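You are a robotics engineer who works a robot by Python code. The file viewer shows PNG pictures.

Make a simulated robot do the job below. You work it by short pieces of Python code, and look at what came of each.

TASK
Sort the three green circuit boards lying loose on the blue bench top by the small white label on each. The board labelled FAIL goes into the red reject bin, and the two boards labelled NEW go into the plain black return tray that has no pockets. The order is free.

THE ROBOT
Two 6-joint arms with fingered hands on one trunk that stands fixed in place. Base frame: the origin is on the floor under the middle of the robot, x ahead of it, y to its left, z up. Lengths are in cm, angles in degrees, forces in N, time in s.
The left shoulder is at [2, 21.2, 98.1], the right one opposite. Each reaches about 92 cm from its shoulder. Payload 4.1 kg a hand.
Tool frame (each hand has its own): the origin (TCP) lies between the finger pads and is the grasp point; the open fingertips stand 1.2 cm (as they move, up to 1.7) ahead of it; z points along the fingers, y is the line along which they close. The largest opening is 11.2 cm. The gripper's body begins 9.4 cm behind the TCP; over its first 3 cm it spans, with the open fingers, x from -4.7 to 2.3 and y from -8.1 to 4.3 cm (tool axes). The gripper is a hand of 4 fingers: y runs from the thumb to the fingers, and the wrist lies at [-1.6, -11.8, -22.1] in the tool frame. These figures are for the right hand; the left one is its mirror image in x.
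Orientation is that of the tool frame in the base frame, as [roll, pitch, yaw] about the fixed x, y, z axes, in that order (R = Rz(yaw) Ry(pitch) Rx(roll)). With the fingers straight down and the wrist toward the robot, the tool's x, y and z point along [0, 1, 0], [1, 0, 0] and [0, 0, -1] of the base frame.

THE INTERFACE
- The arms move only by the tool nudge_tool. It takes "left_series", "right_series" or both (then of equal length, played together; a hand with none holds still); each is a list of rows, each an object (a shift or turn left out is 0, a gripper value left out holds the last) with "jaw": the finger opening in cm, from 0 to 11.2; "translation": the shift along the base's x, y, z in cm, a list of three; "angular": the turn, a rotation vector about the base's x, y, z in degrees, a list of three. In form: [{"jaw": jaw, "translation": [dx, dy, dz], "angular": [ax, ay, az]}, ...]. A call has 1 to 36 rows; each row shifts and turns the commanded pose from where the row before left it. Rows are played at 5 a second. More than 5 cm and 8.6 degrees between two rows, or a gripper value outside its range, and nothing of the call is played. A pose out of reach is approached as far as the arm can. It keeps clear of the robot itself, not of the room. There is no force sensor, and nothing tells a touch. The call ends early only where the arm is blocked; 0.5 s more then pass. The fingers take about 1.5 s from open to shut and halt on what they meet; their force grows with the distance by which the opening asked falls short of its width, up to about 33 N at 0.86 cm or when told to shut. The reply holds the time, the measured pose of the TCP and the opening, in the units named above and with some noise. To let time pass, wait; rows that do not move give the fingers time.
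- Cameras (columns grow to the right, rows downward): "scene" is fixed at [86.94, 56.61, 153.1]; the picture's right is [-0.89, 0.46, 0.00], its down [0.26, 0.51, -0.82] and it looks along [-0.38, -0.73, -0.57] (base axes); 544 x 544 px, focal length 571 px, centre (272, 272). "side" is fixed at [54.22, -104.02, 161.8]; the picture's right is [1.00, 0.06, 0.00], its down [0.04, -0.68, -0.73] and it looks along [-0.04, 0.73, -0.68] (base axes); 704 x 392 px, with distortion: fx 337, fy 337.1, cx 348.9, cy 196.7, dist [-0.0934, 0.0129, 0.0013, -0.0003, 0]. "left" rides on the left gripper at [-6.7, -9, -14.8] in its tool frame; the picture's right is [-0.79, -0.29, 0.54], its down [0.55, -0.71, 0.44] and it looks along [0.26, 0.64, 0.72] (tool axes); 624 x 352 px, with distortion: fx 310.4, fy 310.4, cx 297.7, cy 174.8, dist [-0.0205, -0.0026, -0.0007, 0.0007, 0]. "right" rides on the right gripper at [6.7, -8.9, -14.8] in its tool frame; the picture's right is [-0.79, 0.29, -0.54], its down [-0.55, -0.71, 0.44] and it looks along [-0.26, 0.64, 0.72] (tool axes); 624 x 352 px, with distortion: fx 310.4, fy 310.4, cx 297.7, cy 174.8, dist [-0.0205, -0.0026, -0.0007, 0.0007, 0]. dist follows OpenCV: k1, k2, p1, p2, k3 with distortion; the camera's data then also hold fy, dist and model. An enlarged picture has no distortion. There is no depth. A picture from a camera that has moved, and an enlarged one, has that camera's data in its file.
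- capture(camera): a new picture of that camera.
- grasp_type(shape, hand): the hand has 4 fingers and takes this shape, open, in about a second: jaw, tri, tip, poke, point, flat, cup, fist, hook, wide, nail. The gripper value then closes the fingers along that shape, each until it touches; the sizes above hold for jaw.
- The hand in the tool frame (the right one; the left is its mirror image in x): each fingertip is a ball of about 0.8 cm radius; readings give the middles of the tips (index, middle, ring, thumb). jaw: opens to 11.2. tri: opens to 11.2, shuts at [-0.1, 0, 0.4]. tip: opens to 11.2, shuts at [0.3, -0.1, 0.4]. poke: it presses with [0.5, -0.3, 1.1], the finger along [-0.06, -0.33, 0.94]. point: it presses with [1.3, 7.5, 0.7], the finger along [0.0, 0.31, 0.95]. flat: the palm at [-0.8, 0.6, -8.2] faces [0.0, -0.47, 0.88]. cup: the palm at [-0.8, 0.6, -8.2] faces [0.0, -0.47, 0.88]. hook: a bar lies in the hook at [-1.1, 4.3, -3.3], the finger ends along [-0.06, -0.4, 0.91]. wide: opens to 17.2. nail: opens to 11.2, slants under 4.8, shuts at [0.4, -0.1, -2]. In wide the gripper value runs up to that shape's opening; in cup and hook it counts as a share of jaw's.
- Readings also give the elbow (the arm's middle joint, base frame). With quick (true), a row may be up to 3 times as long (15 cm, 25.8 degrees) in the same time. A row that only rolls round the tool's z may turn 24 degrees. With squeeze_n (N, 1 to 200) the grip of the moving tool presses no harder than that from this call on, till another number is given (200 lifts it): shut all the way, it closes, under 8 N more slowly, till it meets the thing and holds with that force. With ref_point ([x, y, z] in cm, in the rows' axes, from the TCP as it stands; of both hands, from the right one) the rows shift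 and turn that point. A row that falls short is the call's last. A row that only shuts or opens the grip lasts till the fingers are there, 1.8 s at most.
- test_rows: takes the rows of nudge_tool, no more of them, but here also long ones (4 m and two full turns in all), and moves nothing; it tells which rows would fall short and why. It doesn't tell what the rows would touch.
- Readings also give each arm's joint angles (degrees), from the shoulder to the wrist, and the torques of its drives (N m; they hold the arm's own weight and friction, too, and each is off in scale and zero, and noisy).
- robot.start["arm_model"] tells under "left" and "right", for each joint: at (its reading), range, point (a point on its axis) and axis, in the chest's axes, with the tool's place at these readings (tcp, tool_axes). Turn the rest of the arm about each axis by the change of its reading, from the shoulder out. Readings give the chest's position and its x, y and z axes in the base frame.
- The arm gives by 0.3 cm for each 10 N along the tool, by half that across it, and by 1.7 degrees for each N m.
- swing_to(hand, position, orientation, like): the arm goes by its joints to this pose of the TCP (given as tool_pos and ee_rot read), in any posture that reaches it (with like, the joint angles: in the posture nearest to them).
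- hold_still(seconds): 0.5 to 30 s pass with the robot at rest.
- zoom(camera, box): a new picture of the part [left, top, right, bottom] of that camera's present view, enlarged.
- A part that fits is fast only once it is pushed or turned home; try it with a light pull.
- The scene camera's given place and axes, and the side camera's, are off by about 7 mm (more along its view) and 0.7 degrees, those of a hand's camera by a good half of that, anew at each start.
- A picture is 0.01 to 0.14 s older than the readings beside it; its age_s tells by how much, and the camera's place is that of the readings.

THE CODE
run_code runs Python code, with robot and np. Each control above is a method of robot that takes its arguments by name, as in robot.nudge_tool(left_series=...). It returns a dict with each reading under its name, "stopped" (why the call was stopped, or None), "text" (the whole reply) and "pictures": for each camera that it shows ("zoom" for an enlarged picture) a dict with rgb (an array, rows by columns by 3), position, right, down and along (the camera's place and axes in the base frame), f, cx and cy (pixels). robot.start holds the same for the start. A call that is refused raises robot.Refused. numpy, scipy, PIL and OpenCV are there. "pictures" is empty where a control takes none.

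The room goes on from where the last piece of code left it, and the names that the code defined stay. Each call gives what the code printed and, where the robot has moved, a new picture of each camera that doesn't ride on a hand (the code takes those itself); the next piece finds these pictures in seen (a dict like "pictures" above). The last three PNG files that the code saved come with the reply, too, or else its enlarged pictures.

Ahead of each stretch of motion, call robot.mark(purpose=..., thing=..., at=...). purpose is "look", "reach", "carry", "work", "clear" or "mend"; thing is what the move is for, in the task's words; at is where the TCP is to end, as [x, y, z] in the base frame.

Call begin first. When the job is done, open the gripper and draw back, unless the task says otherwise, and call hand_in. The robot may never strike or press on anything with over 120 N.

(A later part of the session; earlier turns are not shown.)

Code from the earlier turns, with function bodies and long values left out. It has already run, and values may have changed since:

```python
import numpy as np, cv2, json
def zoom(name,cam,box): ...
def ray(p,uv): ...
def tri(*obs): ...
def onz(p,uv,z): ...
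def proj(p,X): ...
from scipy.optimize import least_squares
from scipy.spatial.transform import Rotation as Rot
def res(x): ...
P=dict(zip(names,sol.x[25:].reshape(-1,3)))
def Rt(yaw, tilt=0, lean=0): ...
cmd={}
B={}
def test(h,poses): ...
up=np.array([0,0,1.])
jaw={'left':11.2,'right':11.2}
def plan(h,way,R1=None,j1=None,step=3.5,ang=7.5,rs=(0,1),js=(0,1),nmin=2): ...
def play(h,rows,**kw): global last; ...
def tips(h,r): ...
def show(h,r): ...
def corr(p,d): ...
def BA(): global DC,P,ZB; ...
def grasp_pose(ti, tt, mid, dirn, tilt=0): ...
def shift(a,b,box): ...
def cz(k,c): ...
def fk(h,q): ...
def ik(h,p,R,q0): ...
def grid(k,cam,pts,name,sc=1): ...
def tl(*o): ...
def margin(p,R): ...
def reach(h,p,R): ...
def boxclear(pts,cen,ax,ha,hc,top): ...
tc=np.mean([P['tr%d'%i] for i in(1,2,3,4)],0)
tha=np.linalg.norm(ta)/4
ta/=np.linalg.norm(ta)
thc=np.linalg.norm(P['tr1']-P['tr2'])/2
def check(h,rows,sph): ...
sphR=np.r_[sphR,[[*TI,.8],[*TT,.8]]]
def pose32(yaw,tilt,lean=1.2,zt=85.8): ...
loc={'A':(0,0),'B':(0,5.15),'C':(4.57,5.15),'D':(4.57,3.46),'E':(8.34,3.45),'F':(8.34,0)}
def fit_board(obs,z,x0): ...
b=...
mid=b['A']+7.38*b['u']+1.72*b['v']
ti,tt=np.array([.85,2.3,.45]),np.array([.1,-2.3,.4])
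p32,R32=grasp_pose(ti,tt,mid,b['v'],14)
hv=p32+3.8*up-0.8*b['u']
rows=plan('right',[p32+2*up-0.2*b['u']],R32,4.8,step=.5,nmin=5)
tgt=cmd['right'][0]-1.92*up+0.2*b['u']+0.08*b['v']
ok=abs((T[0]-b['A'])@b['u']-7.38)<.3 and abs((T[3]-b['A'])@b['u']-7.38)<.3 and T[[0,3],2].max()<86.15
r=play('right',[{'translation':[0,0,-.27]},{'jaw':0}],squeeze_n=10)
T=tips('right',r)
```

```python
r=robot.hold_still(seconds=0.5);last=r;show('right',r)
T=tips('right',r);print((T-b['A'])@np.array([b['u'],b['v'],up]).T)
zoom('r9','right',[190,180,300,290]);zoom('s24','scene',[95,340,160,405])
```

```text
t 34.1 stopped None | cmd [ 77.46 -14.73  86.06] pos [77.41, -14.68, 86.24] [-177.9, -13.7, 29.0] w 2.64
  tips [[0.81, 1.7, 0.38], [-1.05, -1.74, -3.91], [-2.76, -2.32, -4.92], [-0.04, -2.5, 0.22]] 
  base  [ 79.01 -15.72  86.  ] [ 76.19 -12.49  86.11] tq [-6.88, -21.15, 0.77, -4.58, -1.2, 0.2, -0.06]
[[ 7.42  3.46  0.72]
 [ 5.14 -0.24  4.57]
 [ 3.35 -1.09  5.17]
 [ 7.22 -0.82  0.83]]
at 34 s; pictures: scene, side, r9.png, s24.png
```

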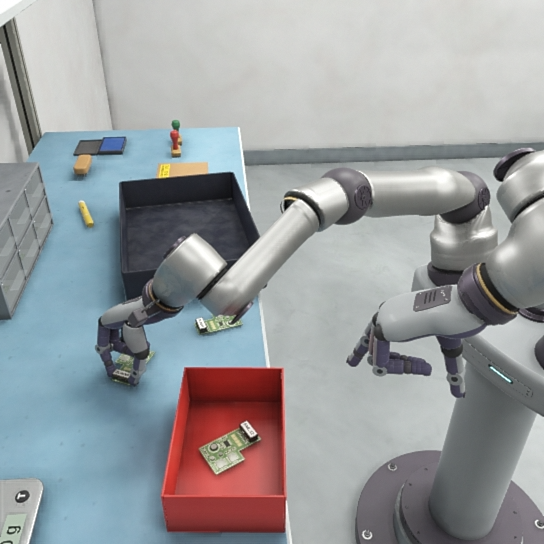

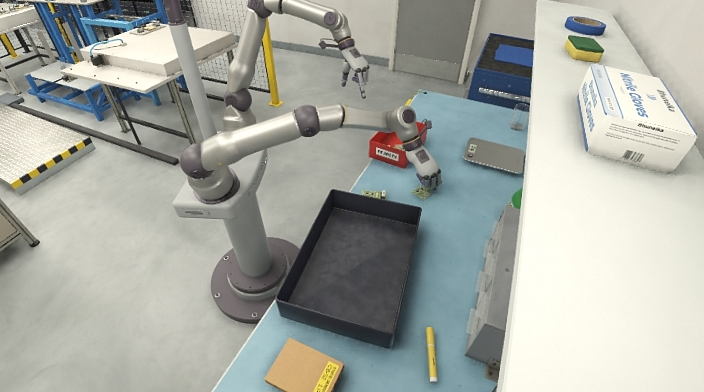

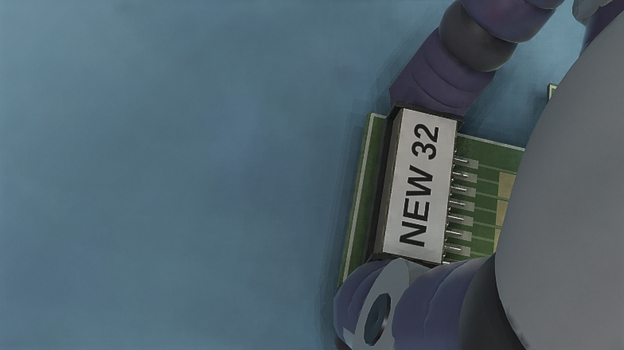

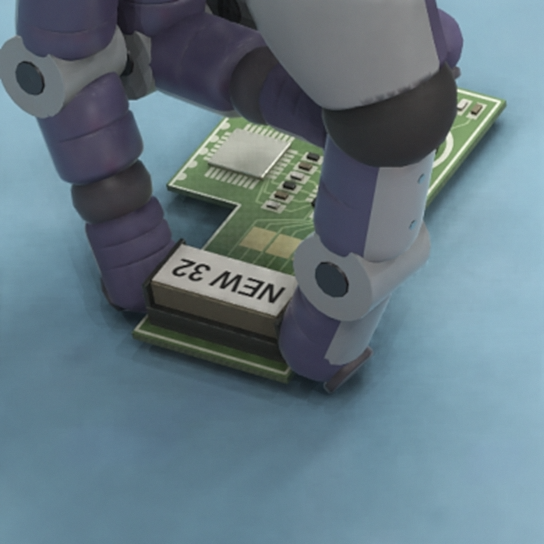

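```python
robot.mark(purpose='carry',thing='board labelled NEW (32)',at=[57.0,-52.0,86.7])
rows=[{'translation':t} for t in([0,0,.6],[-.15,-.05,1.0],[-.35,-.15,1.2],[-.4,-.2,.8])]
print(robot.test_rows(right_series=rows)['text'].split('\n')[0])
r=play('right',rows)
zoom('r10','right',[190,180,300,290]);zoom('s25','scene',[85,310,175,400]);zoom('t25','side',[390,150,470,210])
```

```text
every row is in reach
t 35.4 stopped None | cmd [ 76.56 -15.13  89.66] pos [76.41, -15.14, 89.48] [-178.5, -14.0, 29.0] w 2.65
  tips [[0.7, 1.7, 0.31], [-1.07, -1.98, -5.12], [-2.79, -2.42, -6.05], [-0.07, -2.42, 0.29]] 
  base  [ 77.9  -16.25  89.31] [ 75.22 -13.02  89.24] tq [-9.69, -23.62, 0.62, -6.13, -1.41, -0.07, 0.0]
at 35 s; pictures: scene, side, r10.png, s25.png, t25.png
```

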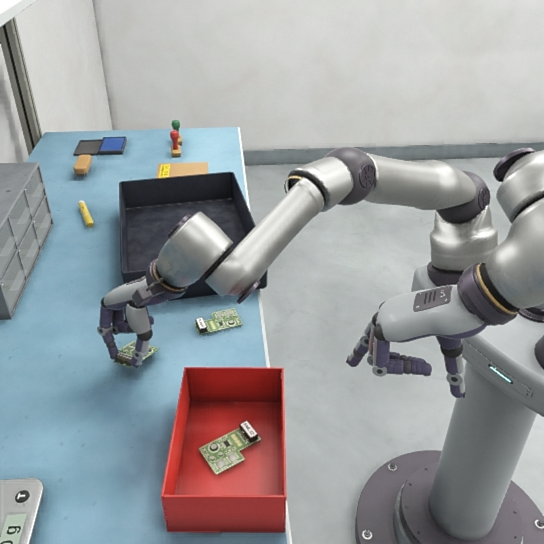

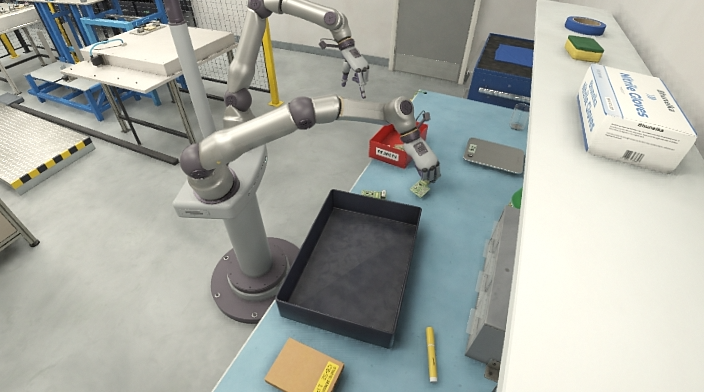

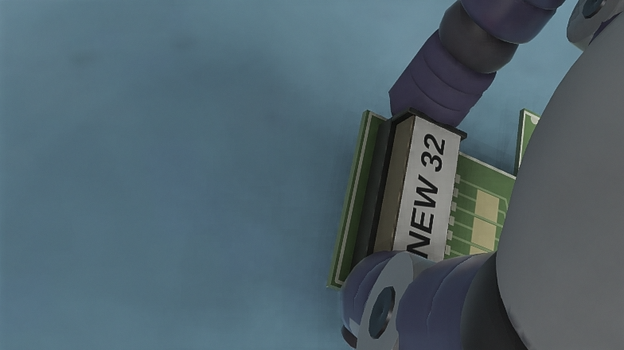

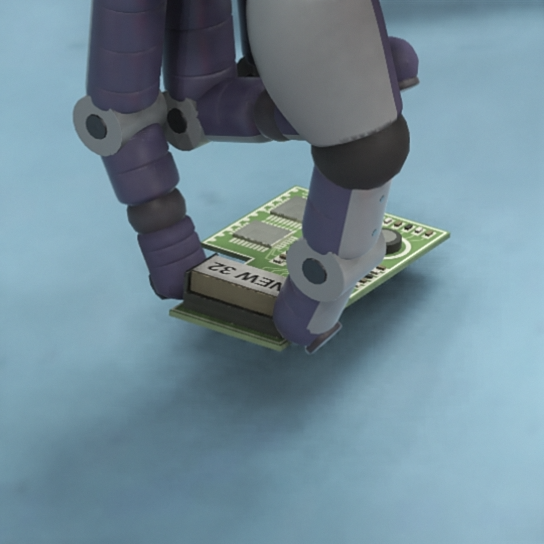

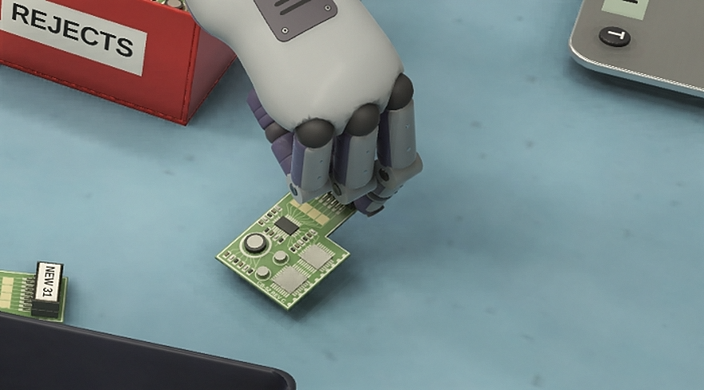

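```python
def fit6(obs,x0):
    def corners(x):
        R=Rot.from_rotvec(x[3:]);return {n:x[:3]+R.apply([l[0],-l[1],0]) for n,l in loc.items()}
    def f(x):
        C=corners(x);return np.concatenate([proj(c,C[n])[0]-uv for n,c,uv in obs])
    s=least_squares(f,x0);C=corners(s.x);print('rms',np.sqrt(np.mean(s.fun**2)).round(2),'rpy',Rot.from_rotvec(s.x[3:]).as_euler('xyz',degrees=True))
    for n in C: print(' ',n,C[n])
    return C
S,Tt,Rc=cz('s25','scene'),cz('t25','side'),cz('r10','right')
C32=fit6([('A',S,(450,234)),('A',Tt,(216,256)),('B',S,(297,186)),('B',Tt,(288,308)),('C',Tt,(350,253)),('C',Rc,(523,110)),('E',S,(170,311)),('E',Rc,(366,111)),('F',S,(283,347)),('F',Rc,(329,286))],np.r_[71,-17,86,0,0,.7])
```

```text
rms 1.55 rpy [ -0.69 -18.28  41.05]
  A [ 70.23 -17.49  86.09]
  B [ 73.6  -21.38  86.15]
  C [ 76.87 -18.53  87.58]
  D [ 75.77 -17.25  87.56]
  E [ 78.46 -14.89  88.74]
  F [ 76.2  -12.28  88.7 ]
at 35 s; pictures: none, as the robot has not moved
```

```python
Rn=Rot.from_euler('xyz',last['right_ee_rot'],degrees=True);pn=np.array(last['right_tool_pos'])
H32=np.array([Rn.inv().apply(C32[n]-pn) for n in 'ABCEF']);print(H32)
sphT=np.array([[1.2,4.5,-3.7,1.1],[-1.15,3.7,-3.2,1.1],[-3.1,2.9,-3.5,1.1],[-3.5,3.1,-8.4,1.4],[1.2,3.3,-8.7,1.4],[0,-4.8,-2,1.2],[-.3,-5.9,-6.5,1.4],[.9,3.1,.4,.9],[0,-3.4,.3,1.0]])
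Rp=Rt(58,0,0);pp=np.array([58,-52,86.6])
print((pp+Rp.apply(H32))[:,2])
robot.mark(purpose='carry',thing='board labelled NEW (32)',at=[float(x) for x in pp])
rows=plan('right',[[73.5,-17.3,95],[68,-26,100.3],[62,-41,100],[58.5,-50.5,95],pp+[0,0,4.5]],Rp,step=3.0,rs=(.2,.9))
o=check('right',rows,np.r_[sphT,np.c_[H32,np.zeros(5)]])
qs=last['right_joint angles'];p,R=cmd['right'];el=[]
for w in rows:
    p=p+w['translation'];R=Rot.from_rotvec(np.radians(w['angular']))*R;qs,e=ik('right',p,R,qs);el.append(qs[3])
print(np.array(el))
if o[:,4].min()>2.5 and min(el)>35:
    r=play('right',rows)
    zoom('r11','right',[160,120,380,340]);zoom('s26','scene',[130,160,250,280]);zoom('t26','side',[310,200,410,300])
```

```text
[[-7.17 -0.9   1.73]
 [-6.13  4.15  1.8 ]
 [-1.66  3.23  1.46]
 [ 1.68  0.81  1.16]
 [ 0.98 -2.57  1.11]]
[84.87 84.8  85.14 85.44 85.49]
22 rows; min bin 6.11 [ 76.01 -15.38  90.77] min tray 3.21 [ 58.  -52.   91.1] max reach 65.4
every row is in reach
[50.02 53.2  56.66 60.48 64.57 68.59 72.44 76.26 80.27 83.74 86.38 88.22 89.34 89.86 90.18 90.86 91.59 92.26 93.   94.28 95.76 96.99]
t 40.3 stopped None | cmd [ 58.  -52.   91.1] pos [57.85, -52.08, 90.99] [179.9, 0.1, 57.8] w 2.39
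  tips [[0.7, 1.7, 0.31], [-1.07, -1.98, -5.12], [-2.72, -2.44, -6.11], [-0.07, -2.42, 0.29]] 
  base  [ 59.66 -52.39  90.68] [ 55.77 -50.85  90.7 ] tq [-6.02, -19.39, 0.62, -5.66, -0.86, -0.52, 0.07]
at 40 s; pictures: scene, side, r11.png, s26.png, t26.png
```

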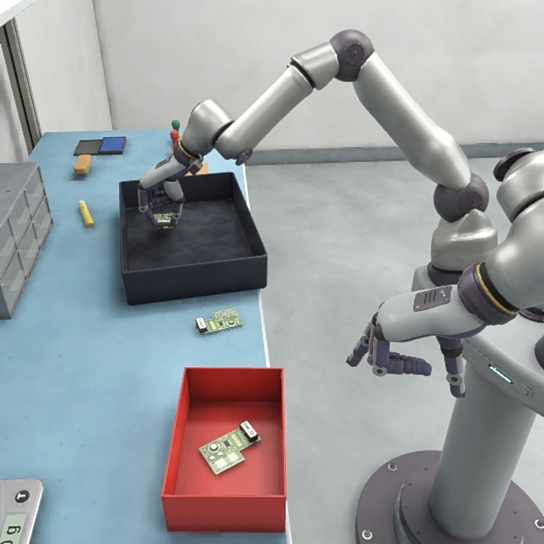

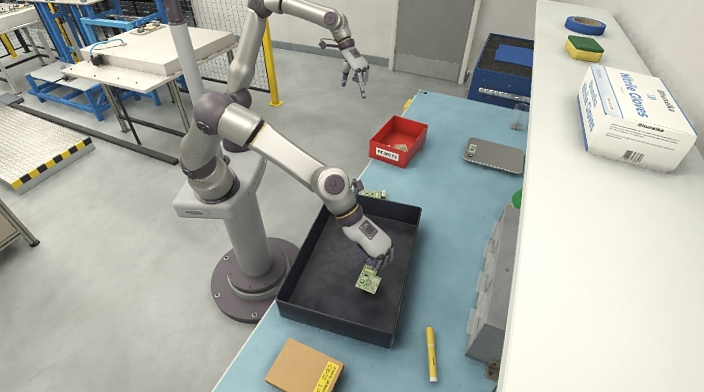

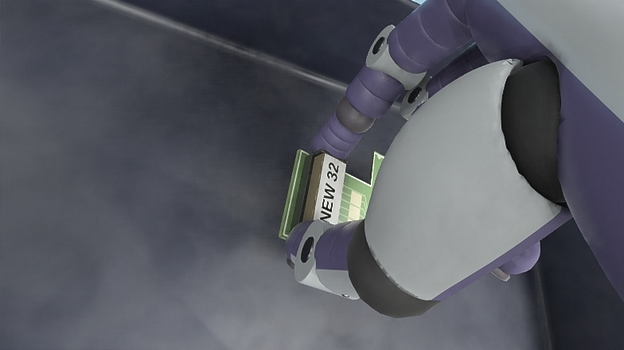

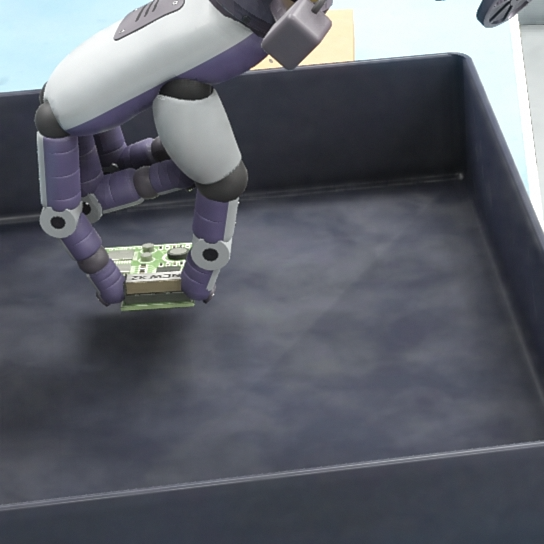

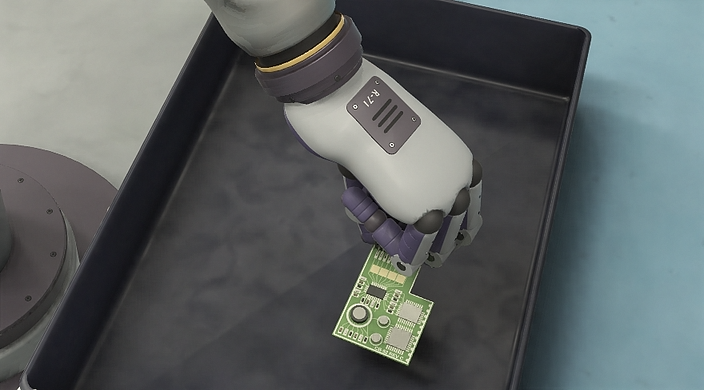

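```python
S,Tt,Rc=cz('s26','scene'),cz('t26','side'),cz('r11','right')
C32=fit6([('A',Tt,(333,333)),('B',Tt,(408,364)),('B',S,(105,248)),('C',Tt,(433,301)),('C',Rc,(376,152)),('E',S,(122,306)),('E',Rc,(300,150)),('F',S,(194,302)),('F',Rc,(280,236))],np.r_[52,-57,88,0,0,1.1])
print('floor corners',tri((cz('s_tray','scene'),(379,141)),(cz('t_all','side'),(241,302)))[0])
# inner floor edge on the far short wall, seen by the scene camera
St=cz('s_tray','scene');n0=(P['tr3']+P['tr4'])/2+0.3*ta
for uv in((77,171),(230,156),(379,142)):
    o_,d=ray(St,uv);print(o_+d*((n0-o_)@ta)/(d@ta))
Tt0=cz('t_all','side');n0=(P['tr1']+P['tr2'])/2-0.3*ta
for uv in((313,160),(370,172),(430,185)):
    o_,d=ray(Tt0,uv);print(o_+d*((n0-o_)@ta)/(d@ta))
```

```text
rms 1.08 rpy [ 0.4  -8.87 68.21]
  A [ 53.28 -57.57  88.73]
  B [ 58.07 -59.48  88.69]
  C [ 59.74 -55.29  89.4 ]
  D [ 58.17 -54.66  89.41]
  E [ 59.55 -51.2   89.99]
  F [ 56.34 -49.92  90.02]
floor corners [ 36.62 -62.27  86.54]
[ 61.49 -70.6   85.45]
[ 48.76 -67.39  85.44]
[ 35.93 -64.16  85.36]
[ 45.48 -27.01  85.39]
[ 57.97 -30.15  85.54]
[ 70.42 -33.29  85.57]
at 40 s; pictures: none, as the robot has not moved
```

```python
rows=plan('right',[[58,-52,87.0]],Rt(58,-6,0),step=1.3,rs=(0,.7))+[{'translation':[0,0,-.4]}]
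r=play('right',rows)
zoom('s27','scene',[130,180,210,260]);zoom('t27','side',[330,245,410,305])
```

```text
t 41.7 stopped None | cmd [ 58.  -52.   86.6] pos [58.19, -52.1, 86.85] [180.0, 5.9, 57.8] w 2.37
  tips [[0.72, 1.43, 0.4], [-1.07, -1.98, -5.12], [-2.72, -2.44, -6.11], [-0.04, -2.53, 0.3]] 
  base  [ 59.76 -52.29  86.38] [ 56.01 -50.81  86.56] tq [-5.28, -15.89, 0.65, -3.83, -0.21, -0.02, -0.04]
at 42 s; pictures: scene, side, s27.png, t27.png
```

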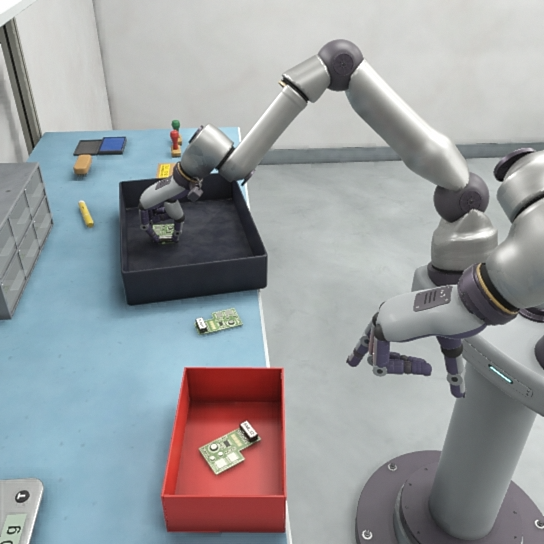

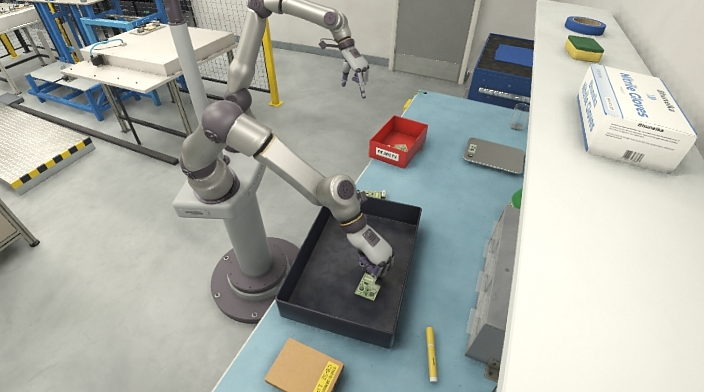

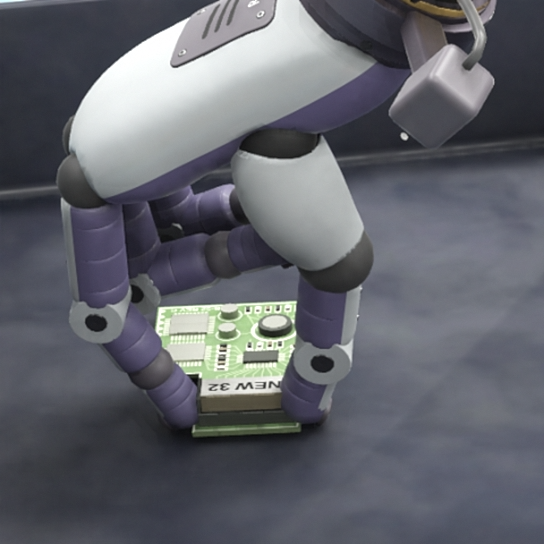

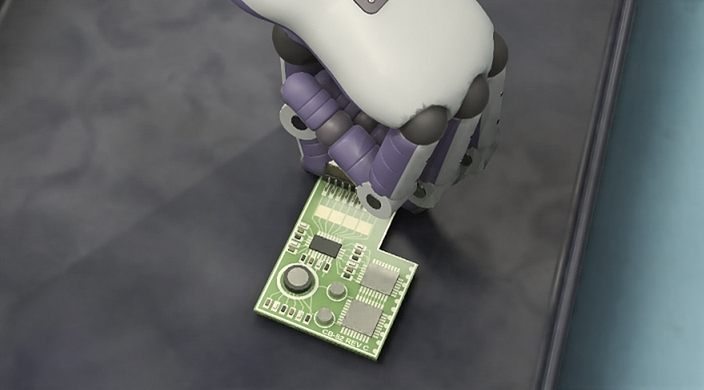

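```python
robot.mark(purpose='clear',thing='board labelled NEW (32)',at=[58.0,-51.5,91.0])
r=play('right',[{'jaw':4.8}])
zoom('s28','scene',[130,180,210,260])
zoom('s29','scene',[180,285,260,365]);zoom('l13','left',[300,0,624,200])
b=B['31'];print(proj(cz('s29','scene'),np.array([P['31'+n] for n in 'ABCDEF'])))
mid=b['A']+7.38*b['u']+1.72*b['v'];mid[2]=85.92
ti,tt=np.array([.8,2.1,.43]),np.array([.03,-2.5,.35])
for dirn in(-b['v'],b['v']):
    p,R=grasp_pose(ti,tt,mid,dirn,0);q,e=ik('right',p,R,r['right_joint angles'])
    print(p,R.as_euler('xyz',degrees=True),q,round(e,3),fk('right',q)[2][3],boxclear(np.c_[p+R.apply(sphT[:,:3]),sphT[:,3]],tc,ta,tha,thc,92.8))
```

```text
t 43.8 stopped None | cmd [ 58.  -52.   86.6] pos [58.09, -52.09, 86.8] [179.8, 5.8, 57.9] w 4.31
  tips [[0.74, 2.44, 0.33], [-1.18, -1.75, -3.75], [-2.66, -2.2, -4.78], [0.1, -2.63, 0.2]] 
  base  [ 60.53 -52.79  86.41] [ 55.9  -50.63  86.58] tq [-5.67, -16.37, 0.69, -3.98, -0.25, 0.03, -0.05]
[[427.24 266.58]
 [367.58 156.67]
 [212.33 191.91]
 [225.38 229.3 ]
 [ 95.13 259.16]
 [129.4  337.55]]
[ 61.86 -20.37  86.31] [179.03  -0.16 164.54] [  12.74   49.85    0.     67.85 -158.25  -58.5    80.19] 0.0 [ 32.03 -34.85 115.71] 2.592164188766325
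[ 60.95 -20.52  86.31] [179.03  -0.16 -15.46] [-18.32  62.03   0.    62.53 -47.35  92.07 140.49] 0.0 [ 34.83 -15.87 115.21] 4.0765171677703576
at 44 s; pictures: scene, side, s28.png, s29.png, l13.png
```

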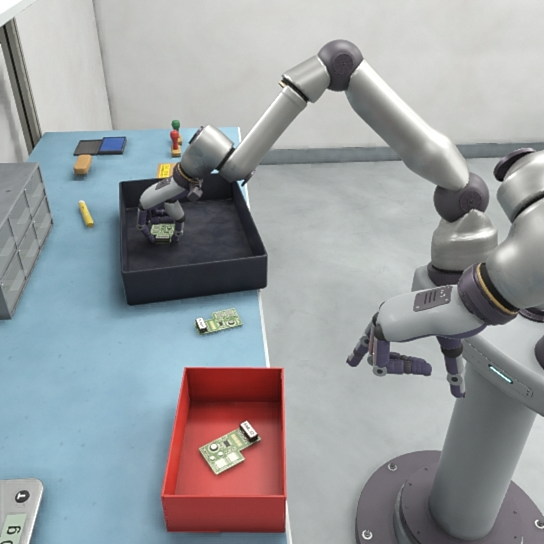

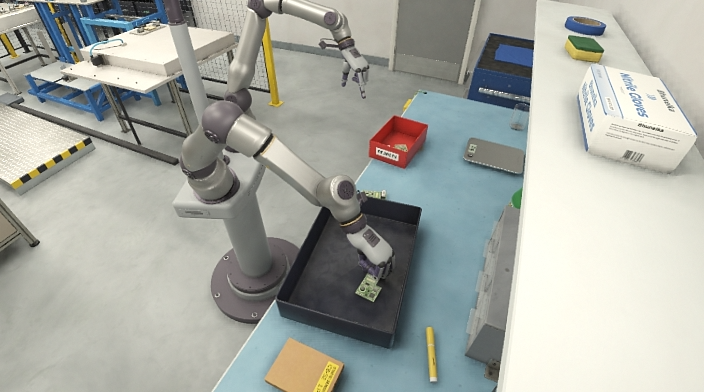

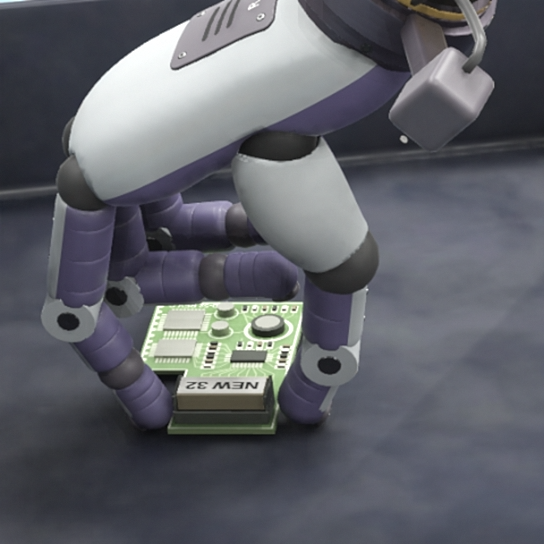

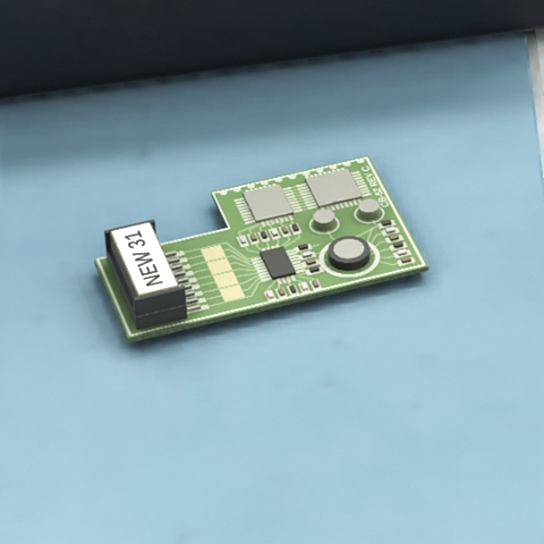

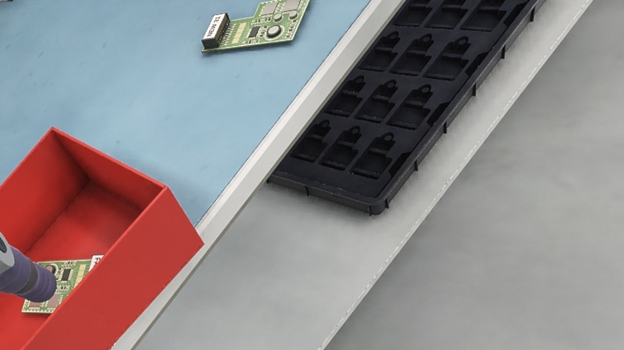

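```python
def joints(h,rows,q):
    p,R=cmd[h];out=[]
    for w in rows:
        p=p+w.get('translation',[0,0,0]);R=Rot.from_rotvec(np.radians(w.get('angular',[0,0,0])))*R;q,e=ik(h,p,R,q);out.append(np.r_[q,e])
    return np.array(out)
print(last['right_joint angles'])
opts={}
for nm,dirn in(('a',-b['v']),('b',b['v'])):
    p,R=grasp_pose(ti,tt,mid,dirn,0)
    rows=plan('right',[[58,-51.5,91],[58.8,-45,96.3],[60,-33,97.3],p+[-.1,-2.2,8.5],p+2*up],R,step=3.6,rs=(.12,.85))
    o=check('right',rows,sphT);J=joints('right',rows,last['right_joint angles']);print(J[::2]);opts[nm]=(p,R,rows)
```

```text
[22.1, 31.5, 0.0, 100.3, -89.3, 24.6, 80.9]
25 rows; min bin 11.91 [ 61.86 -20.37  88.31] min tray 2.31 [ 61.23 -25.94  96.27] max reach 62.4
every row is in reach
[[ 21.32  30.84   0.   100.07 -86.45  25.21  78.08   0.  ]
 [ 19.22  29.12   0.    98.54 -78.97  27.24  71.22   0.  ]
 [ 17.11  27.06   0.    96.92 -69.93  27.48  59.83   0.  ]
 [ 13.74  24.95   0.    93.91 -51.38  26.27  34.01   0.  ]
 [ 10.61  24.68   0.    89.08 -30.25  28.33   5.41   0.  ]
 [  8.39  25.85   0.    83.18 -11.82  33.96 -20.71   0.  ]
 [  6.36  28.31   0.    76.78   0.74  42.23 -40.62   0.  ]
 [  4.38  32.35   0.    69.31   8.6   51.93 -55.4    0.  ]
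 [  1.99  38.19   0.    60.88  13.29  61.52 -66.27   0.  ]
 [  0.46  44.88   0.    51.13  16.26  71.7  -75.31   0.  ]
 [ -0.05  48.08   0.    48.8   17.37  74.09 -79.65   0.  ]
 [  0.06  48.88   0.    52.99  17.89  69.36 -81.34   0.  ]
 [  0.57  49.92   0.    55.52  18.42  66.13 -83.06   0.  ]]
18 rows; min bin 10.68 [ 60.95 -20.52  88.31] min tray 2.35 [ 60.57 -26.53  96.38] max reach 64.0
every row is in reach
[[ 20.97  30.53   0.    99.82 -85.06  25.53  76.8    0.  ]
 [ 17.88  28.16   0.    97.61 -75.16  28.71  67.81   0.  ]
 [ 10.34  27.19   0.    96.   -72.23  41.29  77.67   0.  ]
 [  1.77  29.61   0.    93.55 -69.78  55.35  91.94   0.  ]
 [ -6.52  35.04   0.    87.53 -64.47  69.58 105.3    0.  ]
 [-13.29  42.73   0.    77.01 -57.64  83.06 116.66   0.  ]
 [-18.07  52.27   0.    63.42 -51.14  94.75 126.8    0.  ]
 [-19.41  58.53   0.    55.51 -47.56  99.9  133.36   0.  ]
 [-19.26  60.43   0.    59.15 -47.07  96.04 137.38   0.  ]]
at 44 s; pictures: scene, side
```

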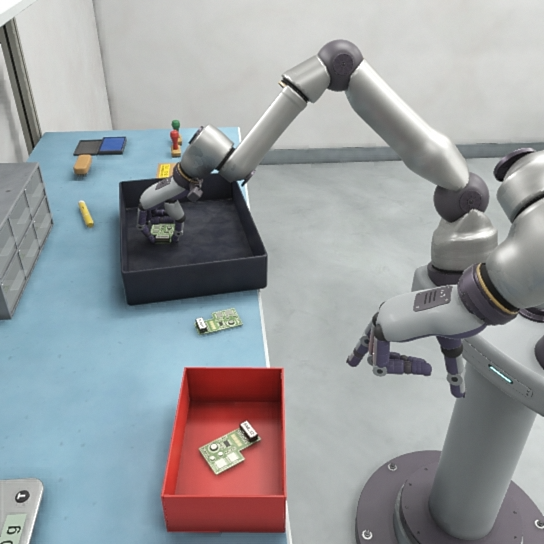

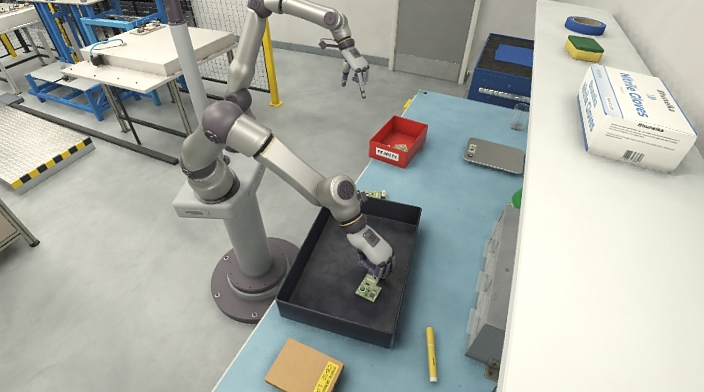

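```python
p31,R31=opts['b'][:2]
robot.mark(purpose='reach',thing='board labelled NEW (31)',at=[float(x) for x in p31])
rows=plan('right',[[58,-51.8,91],[58.8,-45,96.8],[60,-33,98],p31+[-.1,-1.8,8.8],p31+2*up],R31,step=3.6,rs=(.12,.85))
o=check('right',rows,sphT)
if o[:,4].min()>2.3:
    r=play('right',rows)
    T=tips('right',r);print((T-b['A'])@np.array([b['u'],b['v'],up]).T)
    zoom('r12','right',[170,120,390,340]);zoom('s30','scene',[170,275,260,365]);zoom('s31','scene',[100,150,290,340])
    for k,c in(('r12','right'),('s30','scene')): print(k,proj(cz(k,c),np.array([P['31'+n] for n in 'ABCDEF'])),proj(cz(k,c),T[[0,3]]))
```

```text
18 rows; min bin 10.68 [ 60.95 -20.52  88.31] min tray 2.62 [ 58.   -51.99  87.08] max reach 64.1
every row is in reach
t 47.8 stopped None | cmd [ 60.95 -20.52  88.31] pos [60.79, -20.57, 88.02] [178.7, -0.1, -15.2] w 4.85
  tips [[0.92, 3.07, 0.53], [-1.1, -1.56, -3.52], [-2.74, -2.16, -4.61], [0.01, -3.28, 0.33]] 
  base  [ 60.87 -23.78  87.56] [ 61.66 -17.42  87.62] tq [-8.58, -22.78, 0.75, -4.82, -1.34, 0.56, 0.04]
[[ 7.19  5.1   2.29]
 [ 5.95  0.11  6.23]
 [ 4.43 -0.77  7.3 ]
 [ 7.32 -1.32  2.34]]
r12 [[413.33 296.79]
 [418.21 190.38]
 [344.38 156.16]
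 [336.92 187.76]
 [265.01 156.52]
 [243.91 236.05]] [[322.   114.08]
 [288.45 266.99]]
s30 [[440.18 297.44]
 [387.15 199.74]
 [249.14 231.07]
 [260.74 264.3 ]
 [144.97 290.84]
 [175.43 360.52]] [[162.5  193.09]
 [215.47 319.46]]
at 48 s; pictures: scene, side, r12.png, s30.png, s31.png
```

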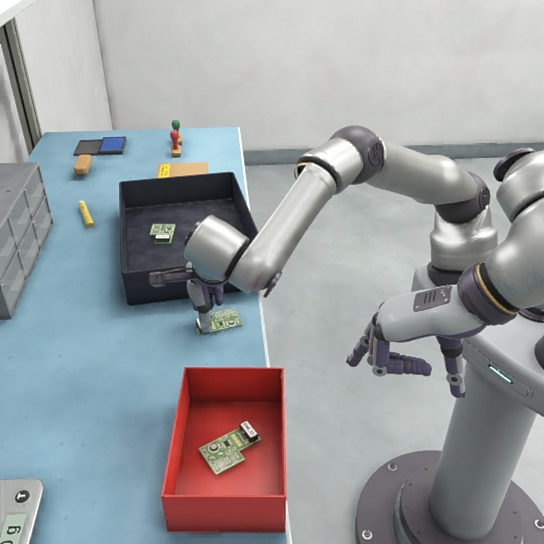

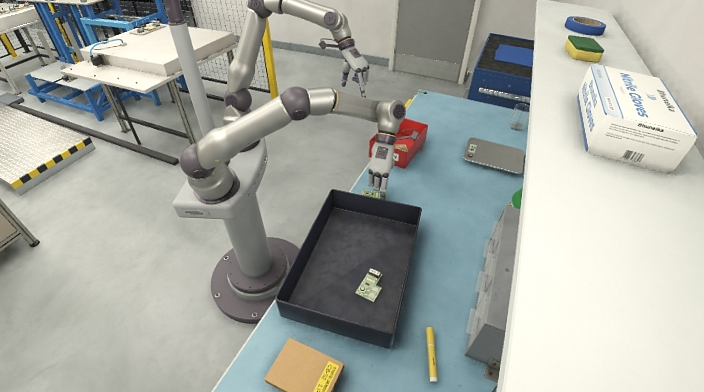

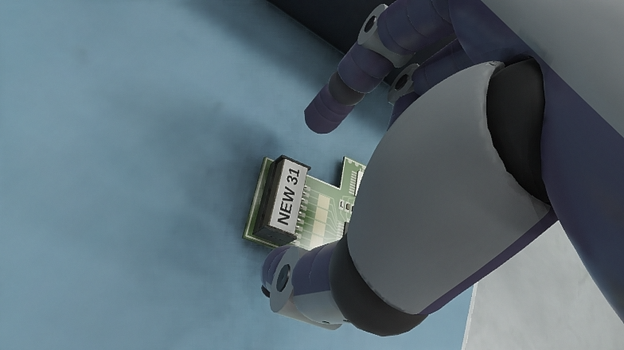

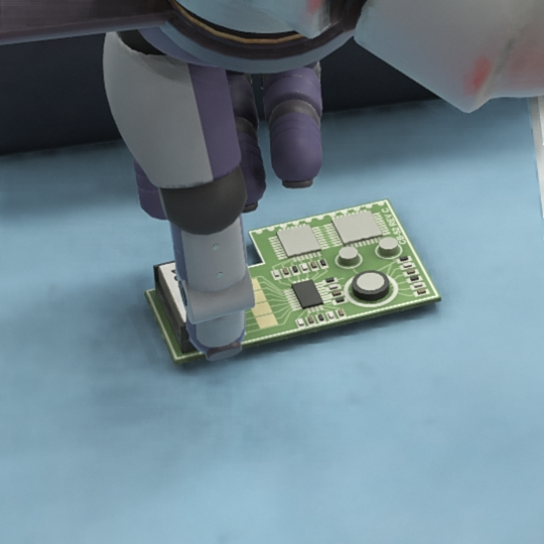

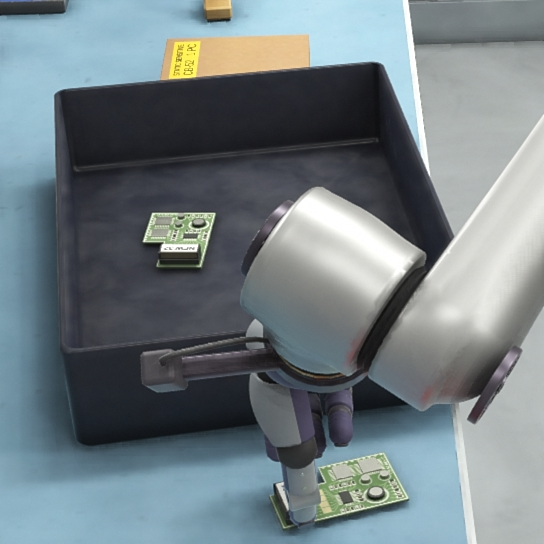

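```python
r=play('right',plan('right',[[*p31[:2],86.3]],step=.7))
T=tips('right',r);q=(T-b['A'])@np.array([b['u'],b['v'],up]).T;print(q)
ok=np.abs(q[[0,3],0]-7.38).max()<.3 and T[[0,3],2].max()<86.2
print(ok)
if ok:
    r=play('right',[{'jaw':0},{},{}],squeeze_n=12)
    T=tips('right',r);print((T-b['A'])@np.array([b['u'],b['v'],up]).T)
zoom('r13','right',[190,180,300,290]);zoom('s32','scene',[175,285,255,365])
```

```text
t 48.7 stopped None | cmd [ 60.95 -20.52  86.3 ] pos [61.05, -20.52, 86.33] [178.8, -0.2, -15.2] w 4.86
  tips [[0.92, 3.07, 0.53], [-1.1, -1.56, -3.52], [-2.74, -2.16, -4.61], [0.01, -3.28, 0.33]] 
  base  [ 61.13 -23.73  85.87] [ 61.92 -17.37  85.93] tq [-6.97, -19.88, 0.66, -3.95, -0.83, 0.49, -0.01]
[[ 7.45  5.02  0.59]
 [ 6.2   0.04  4.54]
 [ 4.68 -0.84  5.61]
 [ 7.57 -1.4   0.66]]
True
t 50.8 stopped None | cmd [ 60.95 -20.52  86.3 ] pos [60.96, -20.44, 86.34] [179.1, -0.3, -15.3] w 2.05
  tips [[0.7, 1.5, 0.49], [-1.09, -2.01, -4.78], [-2.66, -2.42, -5.93], [-0.07, -2.67, 0.28]] 
  base  [ 61.24 -22.08  85.88] [ 61.6  -17.85  86.02] tq [-7.28, -19.26, 0.69, -4.12, -0.84, 0.61, -0.01]
[[ 7.38  3.36  0.6 ]
 [ 6.17 -0.48  5.81]
 [ 4.69 -1.15  6.94]
 [ 7.3  -0.88  0.74]]
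at 51 s; pictures: scene, side, r13.png, s32.png
```

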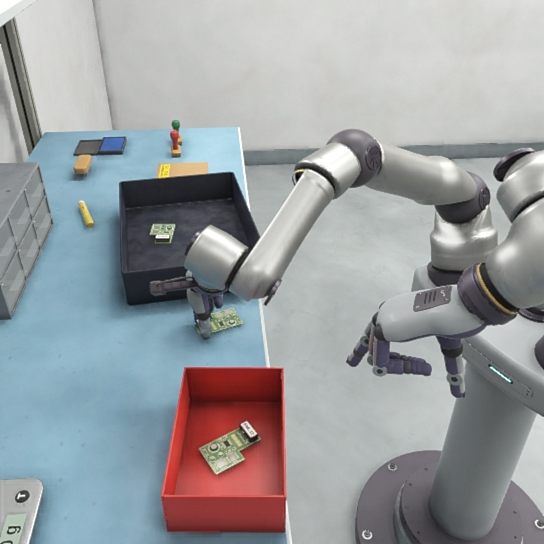

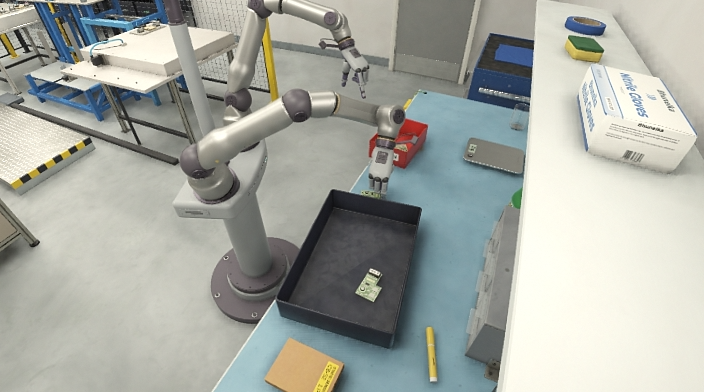

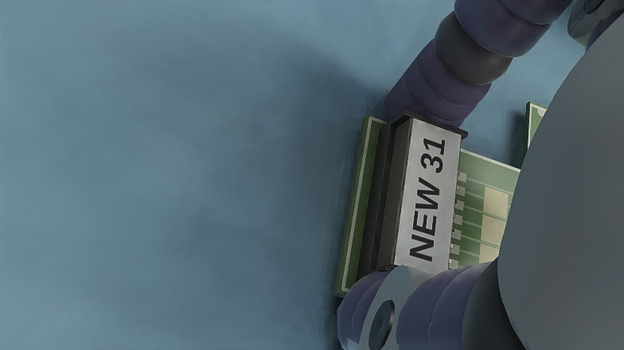

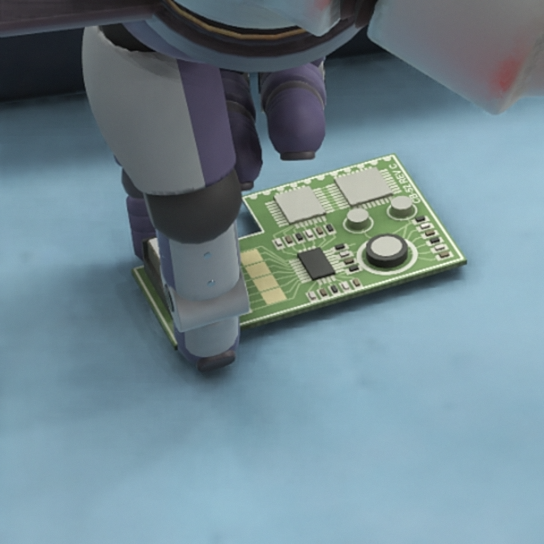

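```python
pp=np.array([54.5,-41,86.75])
robot.mark(purpose='carry',thing='board labelled NEW (31)',at=[float(x) for x in pp])
r=play('right',[{'translation':t} for t in([0,0,.6],[-.05,0,1.0],[-.15,-.05,1.2],[-.2,-.1,.9])])
zoom('r14','right',[190,180,300,290]);zoom('s33','scene',[175,270,255,350]);zoom('t33','side',[340,155,420,215])
```

```text
t 52.0 stopped None | cmd [ 60.55 -20.67  90.  ] pos [60.5, -20.85, 89.77] [178.9, -0.1, -15.2] w 1.98
  tips [[0.7, 1.5, 0.49], [-1.14, -1.96, -5.39], [-2.76, -2.4, -6.28], [-0.09, -2.58, 0.3]] 
  base  [ 60.78 -22.49  89.31] [ 61.09 -18.34  89.42] tq [-8.57, -21.29, 0.74, -5.31, -1.42, 0.73, 0.02]
at 52 s; pictures: scene, side, r14.png, s33.png, t33.png
```

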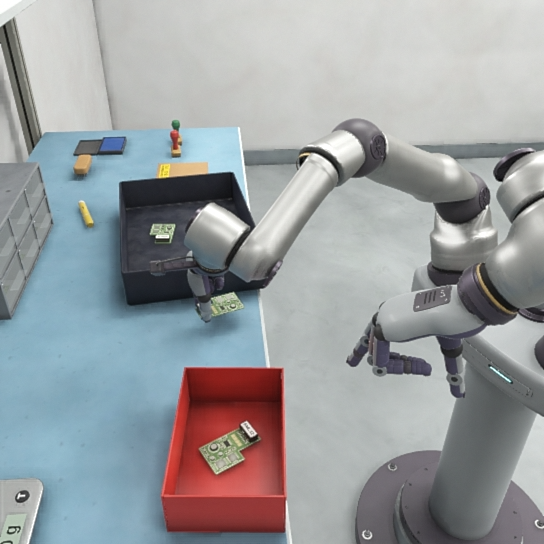

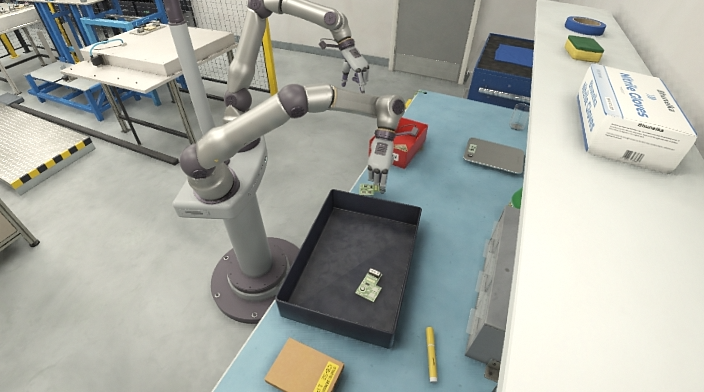

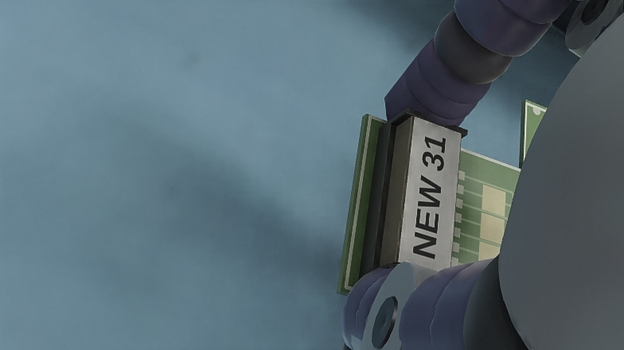

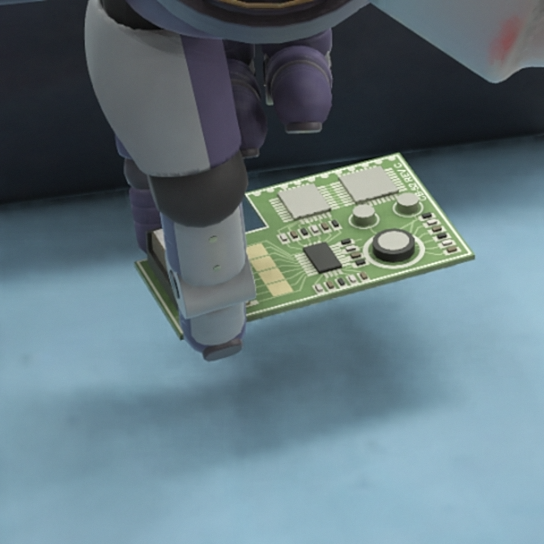

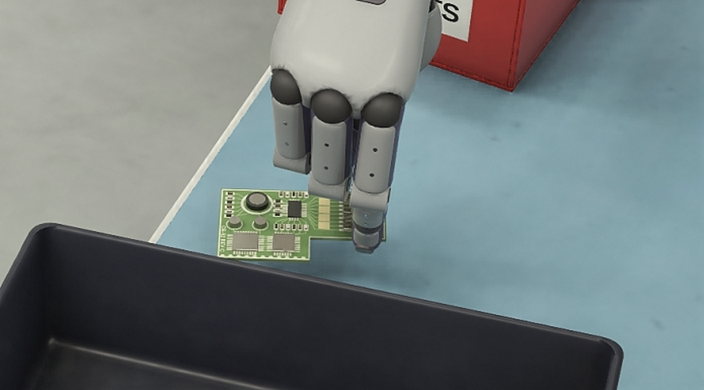

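```python
S,Tt,Rc=cz('s33','scene'),cz('t33','side'),cz('r14','right')
C31=fit6([('A',S,(474,256)),('A',Tt,(222,189)),('B',S,(400,153)),('B',Tt,(218,257)),('C',Tt,(309,259)),('C',Rc,(526,101)),('E',S,(136,261)),('E',Rc,(366,115)),('F',Rc,(342,293))],np.r_[54,-18,88,0,0,-.1])
Rn=Rot.from_euler('xyz',last['right_ee_rot'],degrees=True);pn=np.array(last['right_tool_pos'])
H31=np.array([Rn.inv().apply(C31[n]-pn) for n in 'ABCEF'])
Rp=Rt(10,-2,-1);pp=np.array([54.5,-41,86.85]);print(pp+Rp.apply(H31))
rows=plan('right',[[59.3,-21.3,95],[57.3,-27,98.5],[55.3,-36.5,97.3],[54.6,-40.6,92.5],pp+[0,0,.5]],Rp,step=2.8,rs=(.15,.8))+[{'translation':[0,0,-.3]},{'translation':[0,0,-.2]}]
o=check('right',rows,np.r_[sphT,np.c_[H31,np.zeros(5)]]);J=joints('right',rows,last['right_joint angles']);print(J[:,3].min())
if o[:,4].min()>2.0 and J[:,3].min()>35:
    r=play('right',rows)
    zoom('r15','right',[170,120,390,340]);zoom('s34','scene',[140,190,250,300]);zoom('t34','side',[305,210,405,305])
```

```text
rms 1.85 rpy [-0.06 -0.71 -0.9 ]
  A [ 53.57 -18.52  88.49]
  B [ 53.49 -23.67  88.49]
  C [ 58.06 -23.75  88.55]
  D [ 58.08 -22.06  88.55]
  E [ 61.85 -22.11  88.59]
  F [ 61.91 -18.66  88.59]
[[ 47.2  -41.85  85.84]
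 [ 49.31 -46.55  85.79]
 [ 53.48 -44.67  85.68]
 [ 56.21 -41.57  85.61]
 [ 54.79 -38.42  85.65]]
19 rows; min bin 11.6 [ 60.47 -20.68  90.4 ] min tray 3.36 [ 58.62 -22.66  96.6 ] max reach 63.1
every row is in reach
60.512264469872115
t 56.2 stopped None | cmd [ 54.5  -41.    86.85] pos [54.62, -41.15, 86.91] [179.1, 2.0, 10.0] w 2.04
  tips [[0.74, 1.37, 0.49], [-1.06, -2.0, -5.52], [-2.76, -2.4, -6.28], [0.04, -2.68, 0.4]] 
  base  [ 55.57 -42.38  86.42] [ 54.18 -38.51  86.47] tq [-6.14, -15.64, 0.65, -4.17, -0.6, 0.15, -0.02]
at 56 s; pictures: scene, side, r15.png, s34.png, t34.png
```

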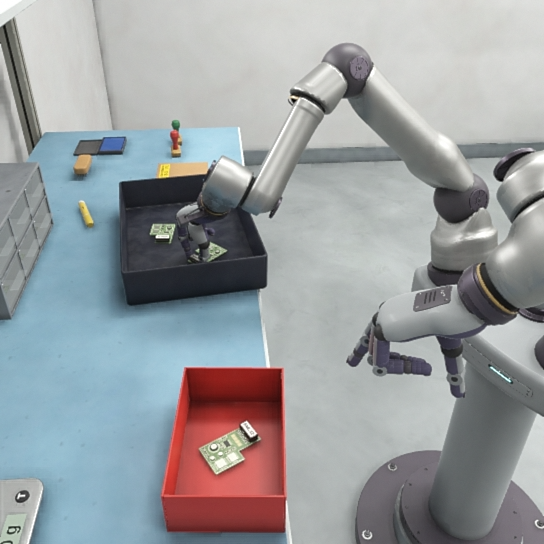

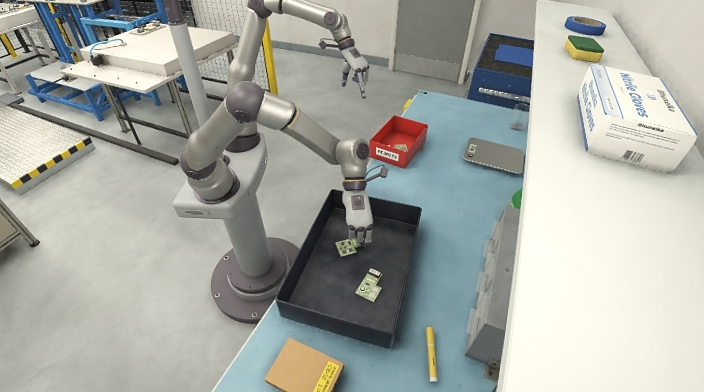

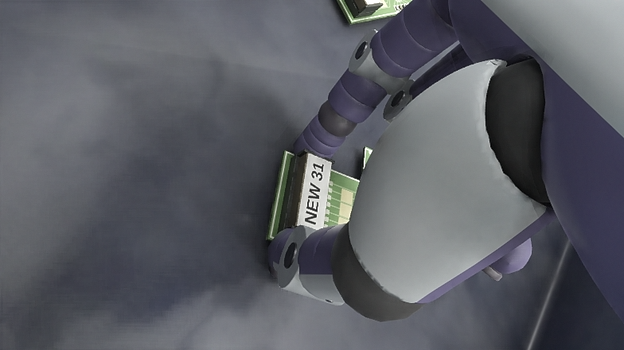

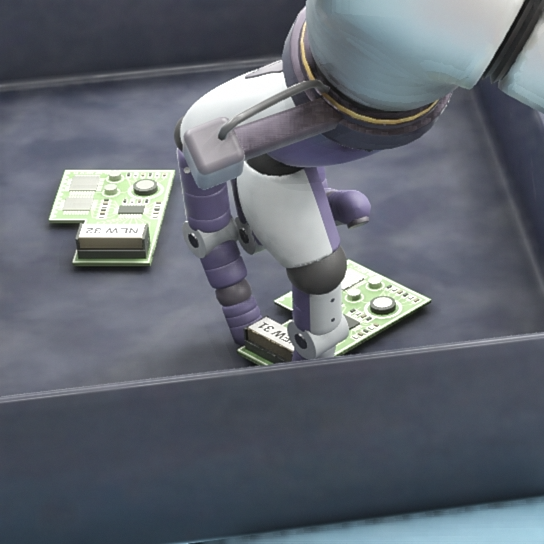

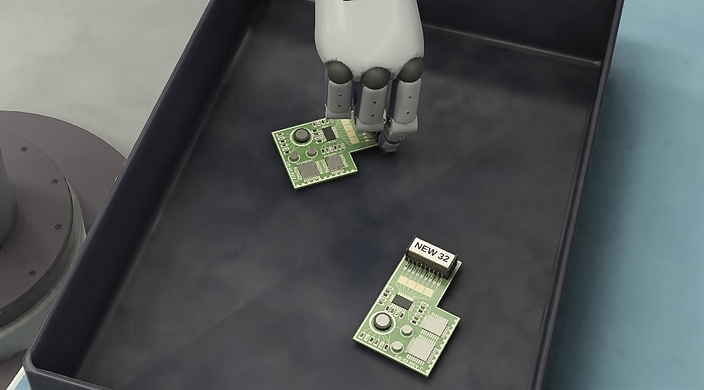

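```python
robot.mark(purpose='clear',thing='board labelled NEW (31)',at=[44.0,-39.0,107.0])
r=play('right',[{'jaw':5.2}],squeeze_n=200)
zoom('r16','right',[170,120,390,340]);zoom('t35','side',[320,215,390,270])
```

```text
t 58.1 stopped None | cmd [ 54.5  -41.    86.85] pos [54.52, -40.97, 86.86] [179.3, 2.0, 9.9] w 5.76
  tips [[0.88, 3.46, 0.51], [-1.08, -1.62, -3.62], [-2.68, -2.1, -4.43], [0.01, -4.12, 0.35]] 
  base  [ 55.97 -44.24  86.36] [ 53.81 -36.92  86.46] tq [-6.14, -16.6, 0.77, -4.24, -0.67, 0.33, -0.04]
at 58 s; pictures: scene, side, r16.png, t35.png
```

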